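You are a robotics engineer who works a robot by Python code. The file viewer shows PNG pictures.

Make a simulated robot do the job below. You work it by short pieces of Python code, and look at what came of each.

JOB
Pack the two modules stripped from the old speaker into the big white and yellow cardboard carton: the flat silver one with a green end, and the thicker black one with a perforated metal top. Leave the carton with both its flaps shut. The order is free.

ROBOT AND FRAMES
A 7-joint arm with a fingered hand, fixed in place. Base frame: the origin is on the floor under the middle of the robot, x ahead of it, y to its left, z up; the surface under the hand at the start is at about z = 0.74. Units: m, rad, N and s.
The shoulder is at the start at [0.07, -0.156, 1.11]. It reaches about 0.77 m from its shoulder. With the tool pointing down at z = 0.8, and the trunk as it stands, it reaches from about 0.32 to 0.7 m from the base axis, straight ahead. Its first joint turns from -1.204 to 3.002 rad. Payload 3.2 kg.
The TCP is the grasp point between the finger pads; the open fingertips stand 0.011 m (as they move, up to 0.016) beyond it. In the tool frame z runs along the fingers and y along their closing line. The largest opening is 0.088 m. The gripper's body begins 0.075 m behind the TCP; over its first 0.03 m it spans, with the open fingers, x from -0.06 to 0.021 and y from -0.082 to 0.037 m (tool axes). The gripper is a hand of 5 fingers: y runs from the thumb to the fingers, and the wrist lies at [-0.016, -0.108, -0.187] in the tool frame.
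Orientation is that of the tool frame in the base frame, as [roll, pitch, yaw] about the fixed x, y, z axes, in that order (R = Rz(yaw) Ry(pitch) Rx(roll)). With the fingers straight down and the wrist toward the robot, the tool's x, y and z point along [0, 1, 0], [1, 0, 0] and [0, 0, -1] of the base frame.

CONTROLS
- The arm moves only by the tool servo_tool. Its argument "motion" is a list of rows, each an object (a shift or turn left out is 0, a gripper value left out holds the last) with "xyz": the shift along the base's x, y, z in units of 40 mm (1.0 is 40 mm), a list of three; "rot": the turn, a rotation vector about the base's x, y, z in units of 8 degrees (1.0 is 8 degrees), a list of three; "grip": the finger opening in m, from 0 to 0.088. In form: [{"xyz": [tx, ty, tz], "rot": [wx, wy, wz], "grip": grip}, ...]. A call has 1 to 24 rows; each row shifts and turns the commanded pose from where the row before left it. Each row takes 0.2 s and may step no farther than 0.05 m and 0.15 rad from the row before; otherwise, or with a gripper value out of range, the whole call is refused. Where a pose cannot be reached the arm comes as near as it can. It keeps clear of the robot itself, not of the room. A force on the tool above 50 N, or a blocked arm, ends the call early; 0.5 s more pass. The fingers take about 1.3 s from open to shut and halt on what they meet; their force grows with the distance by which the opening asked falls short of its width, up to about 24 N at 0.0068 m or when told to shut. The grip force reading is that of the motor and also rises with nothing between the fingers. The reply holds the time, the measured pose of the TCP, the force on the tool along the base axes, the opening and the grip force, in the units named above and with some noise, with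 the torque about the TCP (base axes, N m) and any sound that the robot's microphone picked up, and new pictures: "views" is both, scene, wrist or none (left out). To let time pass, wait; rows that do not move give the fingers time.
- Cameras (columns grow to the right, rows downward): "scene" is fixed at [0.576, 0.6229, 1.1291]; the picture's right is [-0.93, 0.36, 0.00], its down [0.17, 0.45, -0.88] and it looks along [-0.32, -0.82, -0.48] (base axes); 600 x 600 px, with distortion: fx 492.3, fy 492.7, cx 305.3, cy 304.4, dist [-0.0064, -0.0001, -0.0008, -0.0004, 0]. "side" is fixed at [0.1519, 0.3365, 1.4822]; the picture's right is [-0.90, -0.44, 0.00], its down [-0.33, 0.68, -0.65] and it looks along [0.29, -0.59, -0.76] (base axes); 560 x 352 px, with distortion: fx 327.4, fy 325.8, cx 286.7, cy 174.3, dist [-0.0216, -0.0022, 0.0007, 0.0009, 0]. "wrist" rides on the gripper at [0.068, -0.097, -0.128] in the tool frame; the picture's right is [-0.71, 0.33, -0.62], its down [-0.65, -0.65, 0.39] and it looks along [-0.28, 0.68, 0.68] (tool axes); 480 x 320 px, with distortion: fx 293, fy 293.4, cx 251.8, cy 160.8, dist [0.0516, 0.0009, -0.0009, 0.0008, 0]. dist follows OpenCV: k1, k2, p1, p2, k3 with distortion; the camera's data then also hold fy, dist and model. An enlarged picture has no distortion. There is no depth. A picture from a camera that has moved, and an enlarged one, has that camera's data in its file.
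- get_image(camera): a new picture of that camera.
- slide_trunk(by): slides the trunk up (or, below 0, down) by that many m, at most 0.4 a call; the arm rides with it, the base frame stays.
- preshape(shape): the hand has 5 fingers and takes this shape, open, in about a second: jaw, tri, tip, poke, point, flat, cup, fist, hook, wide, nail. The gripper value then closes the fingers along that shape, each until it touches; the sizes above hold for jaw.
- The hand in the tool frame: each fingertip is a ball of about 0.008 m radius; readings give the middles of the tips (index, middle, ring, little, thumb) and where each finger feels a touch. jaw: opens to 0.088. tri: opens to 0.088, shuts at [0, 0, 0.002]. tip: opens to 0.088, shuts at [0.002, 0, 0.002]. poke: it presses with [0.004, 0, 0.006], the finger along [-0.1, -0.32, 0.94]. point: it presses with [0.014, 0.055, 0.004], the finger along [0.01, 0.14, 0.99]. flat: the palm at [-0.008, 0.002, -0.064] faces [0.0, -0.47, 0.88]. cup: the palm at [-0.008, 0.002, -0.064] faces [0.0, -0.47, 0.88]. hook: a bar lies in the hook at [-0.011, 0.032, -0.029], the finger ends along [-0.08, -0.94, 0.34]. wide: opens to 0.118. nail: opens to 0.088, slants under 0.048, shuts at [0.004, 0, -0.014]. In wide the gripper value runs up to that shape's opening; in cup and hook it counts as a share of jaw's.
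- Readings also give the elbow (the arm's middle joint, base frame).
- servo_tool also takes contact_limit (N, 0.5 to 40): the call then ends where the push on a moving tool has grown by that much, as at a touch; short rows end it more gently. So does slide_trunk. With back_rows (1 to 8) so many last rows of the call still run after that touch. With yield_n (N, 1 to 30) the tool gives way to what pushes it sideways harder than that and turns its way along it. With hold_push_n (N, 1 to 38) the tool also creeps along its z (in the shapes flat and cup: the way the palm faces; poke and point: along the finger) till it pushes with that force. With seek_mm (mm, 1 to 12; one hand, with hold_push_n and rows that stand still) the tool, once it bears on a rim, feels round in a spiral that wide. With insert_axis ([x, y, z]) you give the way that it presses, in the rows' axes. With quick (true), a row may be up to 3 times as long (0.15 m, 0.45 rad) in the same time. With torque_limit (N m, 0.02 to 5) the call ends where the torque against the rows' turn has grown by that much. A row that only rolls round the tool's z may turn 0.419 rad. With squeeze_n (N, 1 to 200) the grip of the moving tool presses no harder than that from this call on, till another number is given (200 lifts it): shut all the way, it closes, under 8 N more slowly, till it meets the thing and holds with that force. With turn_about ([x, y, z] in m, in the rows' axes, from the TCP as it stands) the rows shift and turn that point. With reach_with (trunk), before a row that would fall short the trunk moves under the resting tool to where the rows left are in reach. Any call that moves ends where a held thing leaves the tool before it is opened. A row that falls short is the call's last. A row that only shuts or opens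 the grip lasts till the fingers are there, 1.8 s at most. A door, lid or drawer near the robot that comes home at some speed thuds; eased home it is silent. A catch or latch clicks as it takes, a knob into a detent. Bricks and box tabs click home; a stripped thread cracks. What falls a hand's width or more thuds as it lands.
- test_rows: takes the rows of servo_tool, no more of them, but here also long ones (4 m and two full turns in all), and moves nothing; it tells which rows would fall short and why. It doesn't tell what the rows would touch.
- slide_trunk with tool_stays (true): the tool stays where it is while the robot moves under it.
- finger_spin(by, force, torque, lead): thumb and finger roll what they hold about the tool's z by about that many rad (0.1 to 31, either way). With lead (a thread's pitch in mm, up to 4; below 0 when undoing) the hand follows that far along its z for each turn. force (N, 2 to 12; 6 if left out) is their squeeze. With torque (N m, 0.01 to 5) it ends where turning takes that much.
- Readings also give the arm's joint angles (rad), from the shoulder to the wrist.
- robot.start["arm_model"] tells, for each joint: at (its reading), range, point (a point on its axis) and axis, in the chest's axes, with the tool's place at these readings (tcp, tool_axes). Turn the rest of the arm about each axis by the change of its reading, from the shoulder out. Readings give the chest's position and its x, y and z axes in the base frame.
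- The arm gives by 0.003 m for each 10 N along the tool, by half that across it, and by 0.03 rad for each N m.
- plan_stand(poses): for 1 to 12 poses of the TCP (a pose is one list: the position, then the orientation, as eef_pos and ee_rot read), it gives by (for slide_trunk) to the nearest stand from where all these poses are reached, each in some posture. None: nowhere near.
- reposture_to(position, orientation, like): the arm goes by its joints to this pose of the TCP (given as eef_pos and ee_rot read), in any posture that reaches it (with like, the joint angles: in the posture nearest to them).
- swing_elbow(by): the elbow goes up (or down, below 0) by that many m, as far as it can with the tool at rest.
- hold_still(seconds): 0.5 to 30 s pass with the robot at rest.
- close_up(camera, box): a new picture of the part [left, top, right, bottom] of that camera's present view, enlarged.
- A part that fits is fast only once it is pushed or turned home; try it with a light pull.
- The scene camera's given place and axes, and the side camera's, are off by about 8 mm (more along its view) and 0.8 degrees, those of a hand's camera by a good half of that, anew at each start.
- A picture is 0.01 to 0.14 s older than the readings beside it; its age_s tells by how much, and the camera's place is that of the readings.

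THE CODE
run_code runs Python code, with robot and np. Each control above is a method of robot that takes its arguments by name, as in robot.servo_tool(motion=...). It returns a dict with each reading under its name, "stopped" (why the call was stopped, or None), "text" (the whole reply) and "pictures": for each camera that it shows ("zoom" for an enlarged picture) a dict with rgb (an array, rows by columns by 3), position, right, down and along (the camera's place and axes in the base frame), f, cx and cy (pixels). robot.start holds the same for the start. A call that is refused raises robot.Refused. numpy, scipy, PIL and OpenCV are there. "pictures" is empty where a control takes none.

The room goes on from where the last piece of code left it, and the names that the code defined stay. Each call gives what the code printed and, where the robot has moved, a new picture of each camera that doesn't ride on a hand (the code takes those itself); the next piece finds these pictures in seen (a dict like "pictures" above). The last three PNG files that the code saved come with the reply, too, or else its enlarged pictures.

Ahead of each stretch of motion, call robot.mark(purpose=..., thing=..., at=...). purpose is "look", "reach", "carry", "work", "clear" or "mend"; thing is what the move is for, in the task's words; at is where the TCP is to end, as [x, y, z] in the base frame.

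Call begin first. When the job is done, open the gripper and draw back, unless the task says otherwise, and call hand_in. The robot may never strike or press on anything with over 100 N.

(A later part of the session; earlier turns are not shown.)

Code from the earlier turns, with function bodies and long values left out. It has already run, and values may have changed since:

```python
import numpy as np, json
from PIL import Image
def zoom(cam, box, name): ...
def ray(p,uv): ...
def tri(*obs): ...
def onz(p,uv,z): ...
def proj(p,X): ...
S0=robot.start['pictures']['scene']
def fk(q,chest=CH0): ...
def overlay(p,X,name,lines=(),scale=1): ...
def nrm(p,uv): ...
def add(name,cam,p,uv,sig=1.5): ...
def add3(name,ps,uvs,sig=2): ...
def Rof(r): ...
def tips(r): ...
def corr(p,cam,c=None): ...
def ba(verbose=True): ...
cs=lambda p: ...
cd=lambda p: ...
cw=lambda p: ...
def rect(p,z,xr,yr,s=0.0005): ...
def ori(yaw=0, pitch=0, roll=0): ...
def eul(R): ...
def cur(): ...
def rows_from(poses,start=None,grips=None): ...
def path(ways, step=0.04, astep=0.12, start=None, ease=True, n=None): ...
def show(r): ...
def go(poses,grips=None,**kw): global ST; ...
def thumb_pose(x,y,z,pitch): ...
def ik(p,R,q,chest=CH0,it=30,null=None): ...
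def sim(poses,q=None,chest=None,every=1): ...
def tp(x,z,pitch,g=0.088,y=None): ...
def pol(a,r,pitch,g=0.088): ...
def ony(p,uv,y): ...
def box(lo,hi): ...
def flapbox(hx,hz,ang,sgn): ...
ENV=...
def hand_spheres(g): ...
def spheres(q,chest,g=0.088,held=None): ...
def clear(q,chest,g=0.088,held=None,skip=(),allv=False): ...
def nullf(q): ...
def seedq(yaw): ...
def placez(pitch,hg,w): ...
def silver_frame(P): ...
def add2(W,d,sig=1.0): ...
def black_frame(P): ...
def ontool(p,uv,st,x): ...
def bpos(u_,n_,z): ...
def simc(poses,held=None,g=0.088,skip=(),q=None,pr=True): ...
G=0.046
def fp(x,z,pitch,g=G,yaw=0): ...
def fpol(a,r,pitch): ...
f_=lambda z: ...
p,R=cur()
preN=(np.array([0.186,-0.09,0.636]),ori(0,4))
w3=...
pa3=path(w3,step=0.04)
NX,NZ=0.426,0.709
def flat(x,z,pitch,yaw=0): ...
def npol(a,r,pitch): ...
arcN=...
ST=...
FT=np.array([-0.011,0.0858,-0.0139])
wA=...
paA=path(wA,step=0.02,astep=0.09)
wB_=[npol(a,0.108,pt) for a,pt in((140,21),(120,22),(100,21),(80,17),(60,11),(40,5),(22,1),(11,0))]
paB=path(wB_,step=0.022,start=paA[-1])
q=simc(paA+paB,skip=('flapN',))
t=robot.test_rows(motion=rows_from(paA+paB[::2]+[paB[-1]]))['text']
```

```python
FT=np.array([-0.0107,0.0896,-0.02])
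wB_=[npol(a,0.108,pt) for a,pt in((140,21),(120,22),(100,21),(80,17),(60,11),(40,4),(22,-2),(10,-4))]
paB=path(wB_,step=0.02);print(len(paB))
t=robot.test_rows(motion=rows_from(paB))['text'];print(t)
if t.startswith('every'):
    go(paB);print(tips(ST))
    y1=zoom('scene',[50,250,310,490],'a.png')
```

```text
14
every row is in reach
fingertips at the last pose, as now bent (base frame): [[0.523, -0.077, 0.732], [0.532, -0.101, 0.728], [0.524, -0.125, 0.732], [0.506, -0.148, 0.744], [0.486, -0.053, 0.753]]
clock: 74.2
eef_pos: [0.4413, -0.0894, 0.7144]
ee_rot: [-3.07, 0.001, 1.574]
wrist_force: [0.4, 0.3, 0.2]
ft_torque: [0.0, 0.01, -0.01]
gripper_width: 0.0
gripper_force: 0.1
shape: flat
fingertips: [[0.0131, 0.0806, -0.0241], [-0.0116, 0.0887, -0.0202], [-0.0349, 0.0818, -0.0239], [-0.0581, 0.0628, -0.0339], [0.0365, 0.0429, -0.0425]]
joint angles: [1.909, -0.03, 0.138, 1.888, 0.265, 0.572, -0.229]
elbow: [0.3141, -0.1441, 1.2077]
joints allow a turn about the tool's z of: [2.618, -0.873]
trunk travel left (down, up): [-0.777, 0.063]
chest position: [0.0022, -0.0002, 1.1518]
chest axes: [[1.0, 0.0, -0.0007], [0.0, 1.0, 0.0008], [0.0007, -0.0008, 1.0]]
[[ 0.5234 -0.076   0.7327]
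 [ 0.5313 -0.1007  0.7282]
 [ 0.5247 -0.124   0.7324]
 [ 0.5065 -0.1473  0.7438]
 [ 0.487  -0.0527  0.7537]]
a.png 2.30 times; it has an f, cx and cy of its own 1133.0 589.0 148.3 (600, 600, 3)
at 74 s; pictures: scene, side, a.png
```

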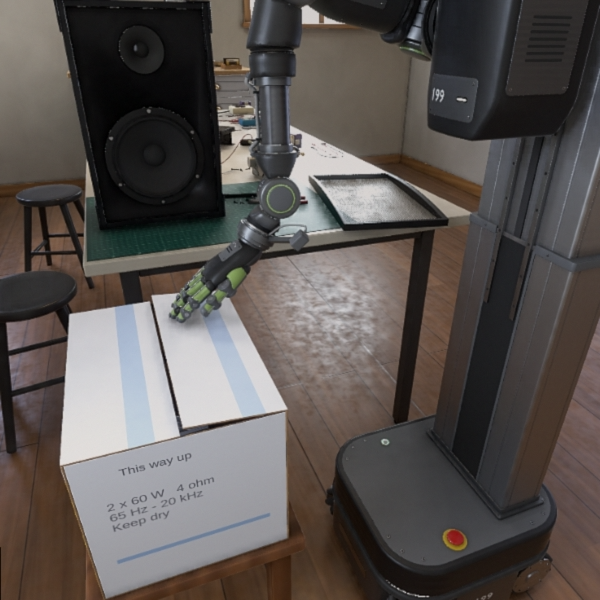

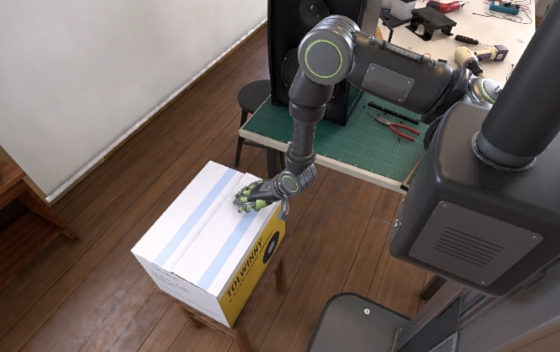

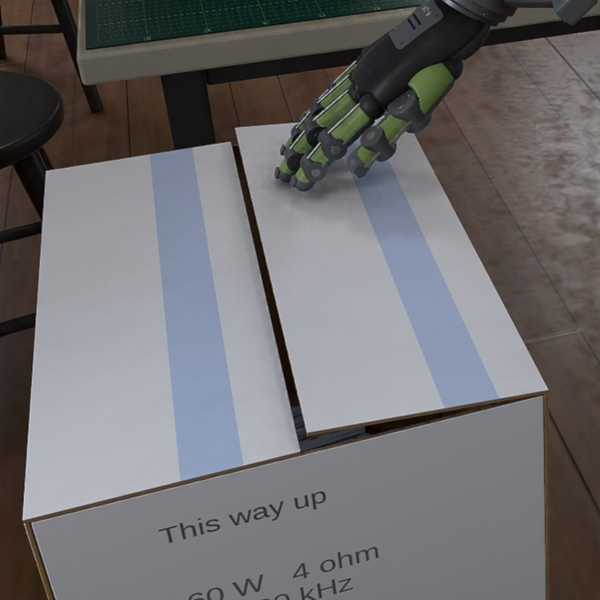

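```python
p,R=cur()
pa=[(p+[0.0005,0,-d],R) for d in(0.003,0.0055,0.007,0.008,0.009,0.010,0.011,0.012,0.013)]
go(pa,contact_limit=2.5);print(tips(ST))
y1=zoom('scene',[50,250,310,490],'a.png')
y2=zoom('scene',[130,380,300,470],'b.png')
```

```text
clock: 76.5
eef_pos: [0.442, -0.0901, 0.703]
ee_rot: [-3.073, -0.001, 1.57]
wrist_force: [-0.9, -0.6, 1.5]
ft_torque: [-0.02, -0.19, -0.03]
gripper_width: 0.0
gripper_force: 0.1
shape: flat
fingertips: [[0.0131, 0.0806, -0.0241], [-0.0117, 0.0898, -0.0204], [-0.0349, 0.0818, -0.0239], [-0.0581, 0.0628, -0.0339], [0.0365, 0.0429, -0.0425]]
touch: [-, [-0.0121, 0.0908, -0.0146], -, -, -]
joint angles: [1.861, -0.03, 0.136, 1.845, 0.257, 0.581, -0.227]
elbow: [0.3175, -0.1439, 1.1943]
joints allow a turn about the tool's z of: [2.443, -0.698]
trunk travel left (down, up): [-0.777, 0.063]
chest position: [0.0018, -0.0001, 1.1518]
chest axes: [[1.0, 0.0, -0.0004], [0.0, 1.0, 0.0007], [0.0004, -0.0007, 1.0]]
[[ 0.5241 -0.0771  0.7215]
 [ 0.533  -0.1019  0.7172]
 [ 0.5252 -0.1251  0.7212]
 [ 0.5069 -0.1483  0.7325]
 [ 0.4877 -0.0537  0.7425]]
a.png 2.30 times; it has an f, cx and cy of its own 1133.0 589.0 148.3 (600, 600, 3)
b.png 3.52 times; it has an f, cx and cy of its own 1734.5 618.6 -125.4 (600, 600, 3)
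at 77 s; pictures: scene, side, a.png, b.png
```

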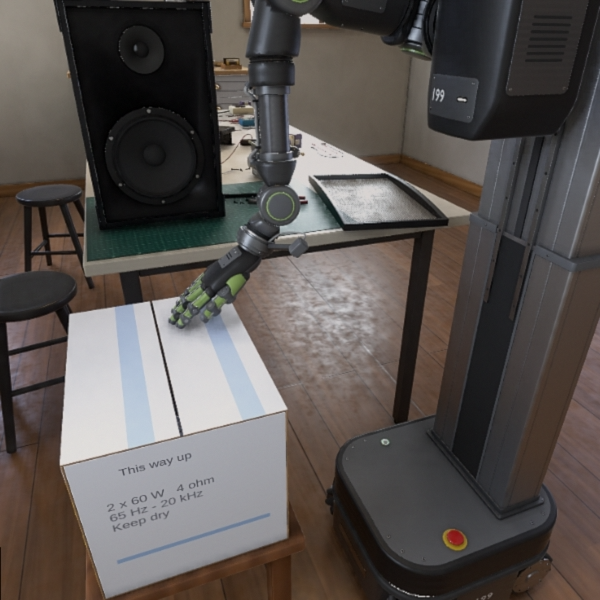

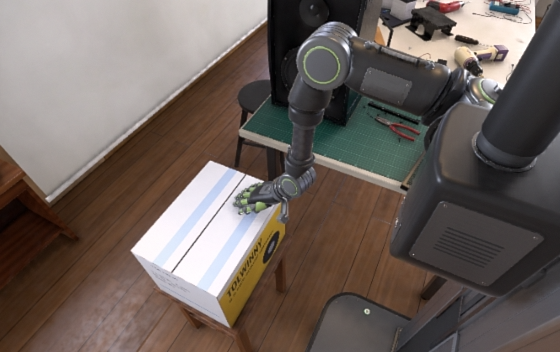

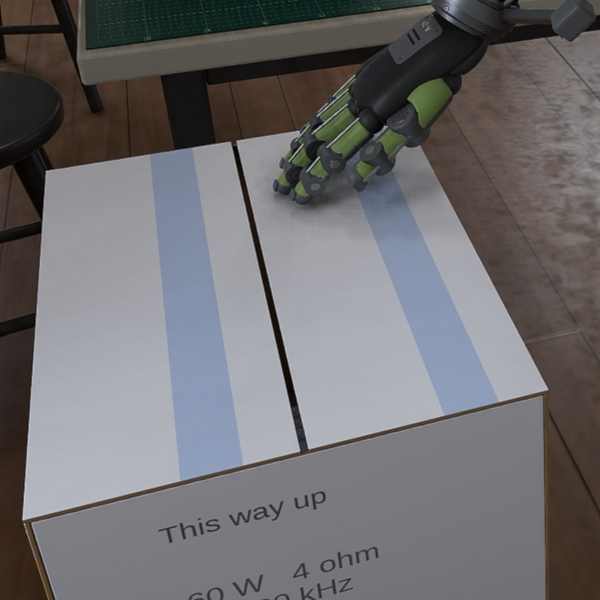

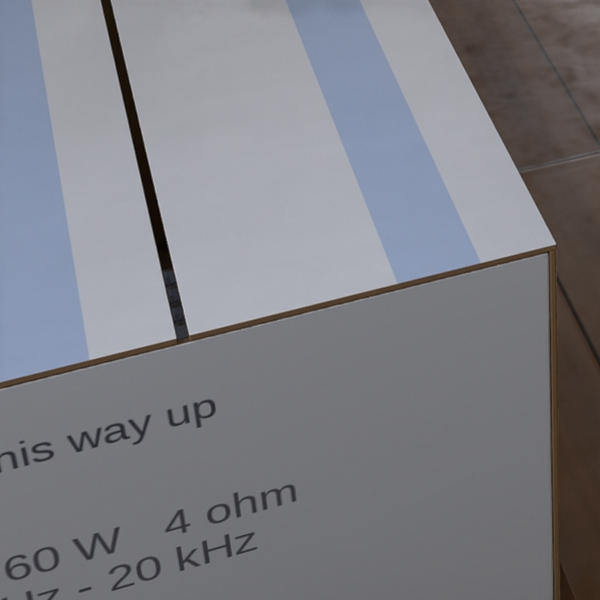

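```python
p,R=cur()
pa=path([(p+[-0.003,0,0.04],R),(p+[-0.02,-0.01,0.15],R)],step=0.036)
print(robot.test_rows(motion=rows_from(pa))['text'])
robot.mark(purpose='clear',thing='carton',at=[float(v) for v in pa[-1][0]])
try: go(pa,grips=[0.088]*len(pa))
except robot.Refused as e:
    print('refused',e);go(pa)
y1=zoom('scene',[50,270,380,600],'a.png')
y2=zoom('side',[110,150,350,352],'b.png')
now=robot.get_image(camera='scene')['pictures']['scene']['rgb']
Image.fromarray(np.hstack([S0['rgb'],now,np.clip(3*np.abs(now.astype(int)-S0['rgb']),0,255).astype(np.uint8)])).save('c.png')
```

```text
every row is in reach
fingertips at the last pose, as now bent (base frame): [[0.504, -0.087, 0.869], [0.512, -0.112, 0.865], [0.505, -0.135, 0.869], [0.486, -0.158, 0.881], [0.467, -0.063, 0.89]]
clock: 78.2
eef_pos: [0.4206, -0.0999, 0.8511]
ee_rot: [-3.072, 0.0, 1.57]
wrist_force: [0.4, 0.0, -0.7]
ft_torque: [0.03, 0.0, 0.01]
gripper_width: 0.0
gripper_force: 0.1
shape: flat
fingertips: [[0.0131, 0.0806, -0.0241], [-0.0108, 0.0897, -0.0198], [-0.0349, 0.0818, -0.0239], [-0.0581, 0.0628, -0.0339], [0.0365, 0.0429, -0.0425]]
joint angles: [2.508, -0.019, 0.145, 2.304, 0.344, 0.389, -0.251]
elbow: [0.2394, -0.1471, 1.337]
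joints allow a turn about the tool's z of: [0.175, -3.84]
trunk travel left (down, up): [-0.777, 0.063]
chest position: [0.0017, -0.0002, 1.1518]
chest axes: [[1.0, 0.0, -0.0003], [0.0, 1.0, 0.0008], [0.0003, -0.0008, 1.0]]
a.png 1.81 times; it has an f, cx and cy of its own 891.1 464.0 62.2 (600, 600, 3)
b.png 1.70 times; it has an f, cx and cy of its own 557.1 378.4 41.9 (350, 560, 3)
at 78 s; pictures: scene, side, a.png, b.png, c.png
```

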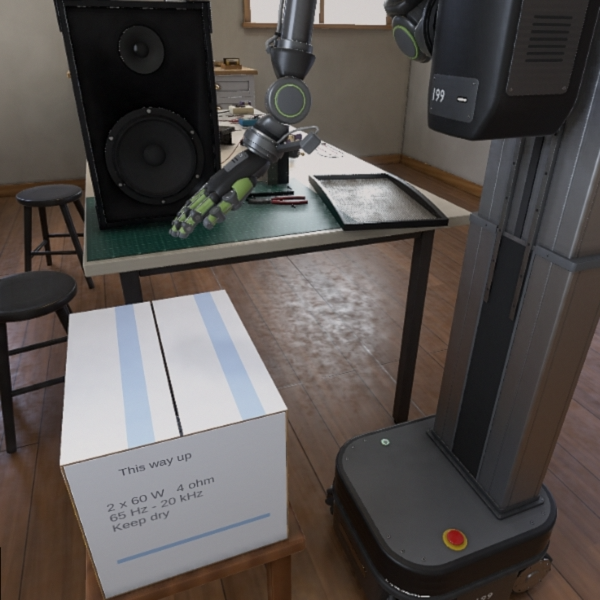

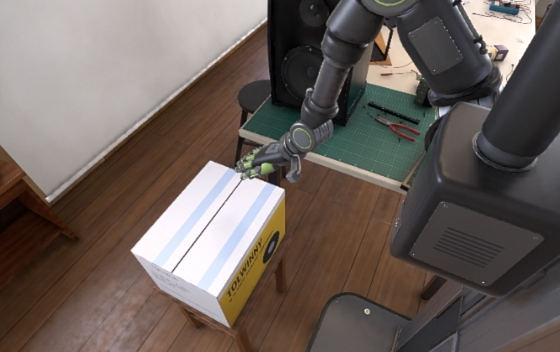

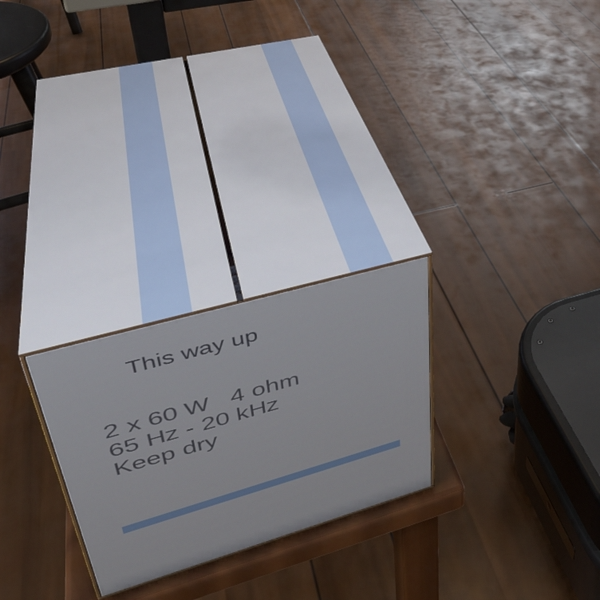

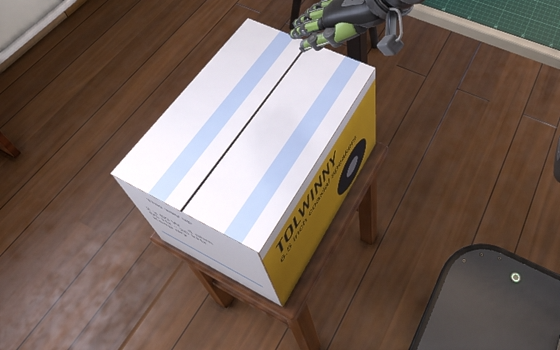

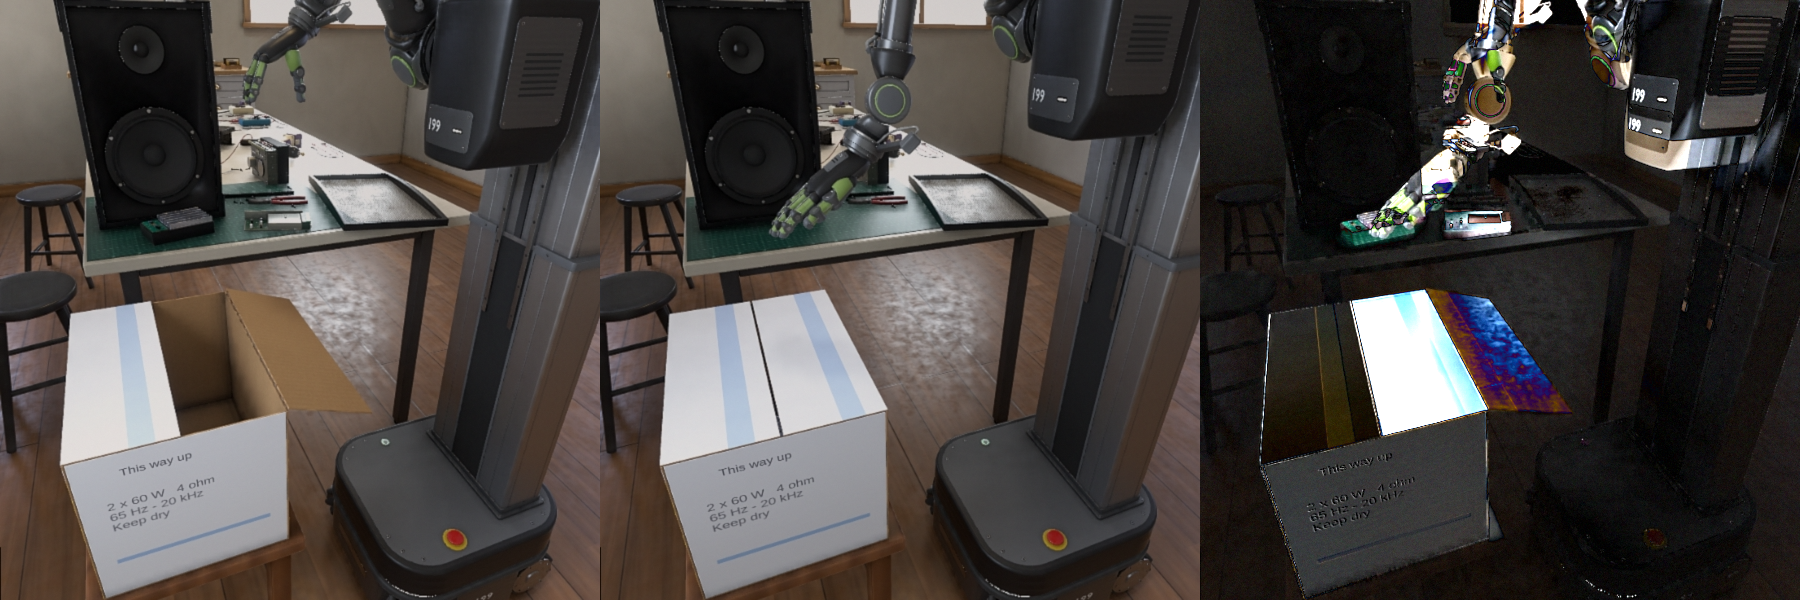

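Request:
hand_in()

```text
Handed in.
```

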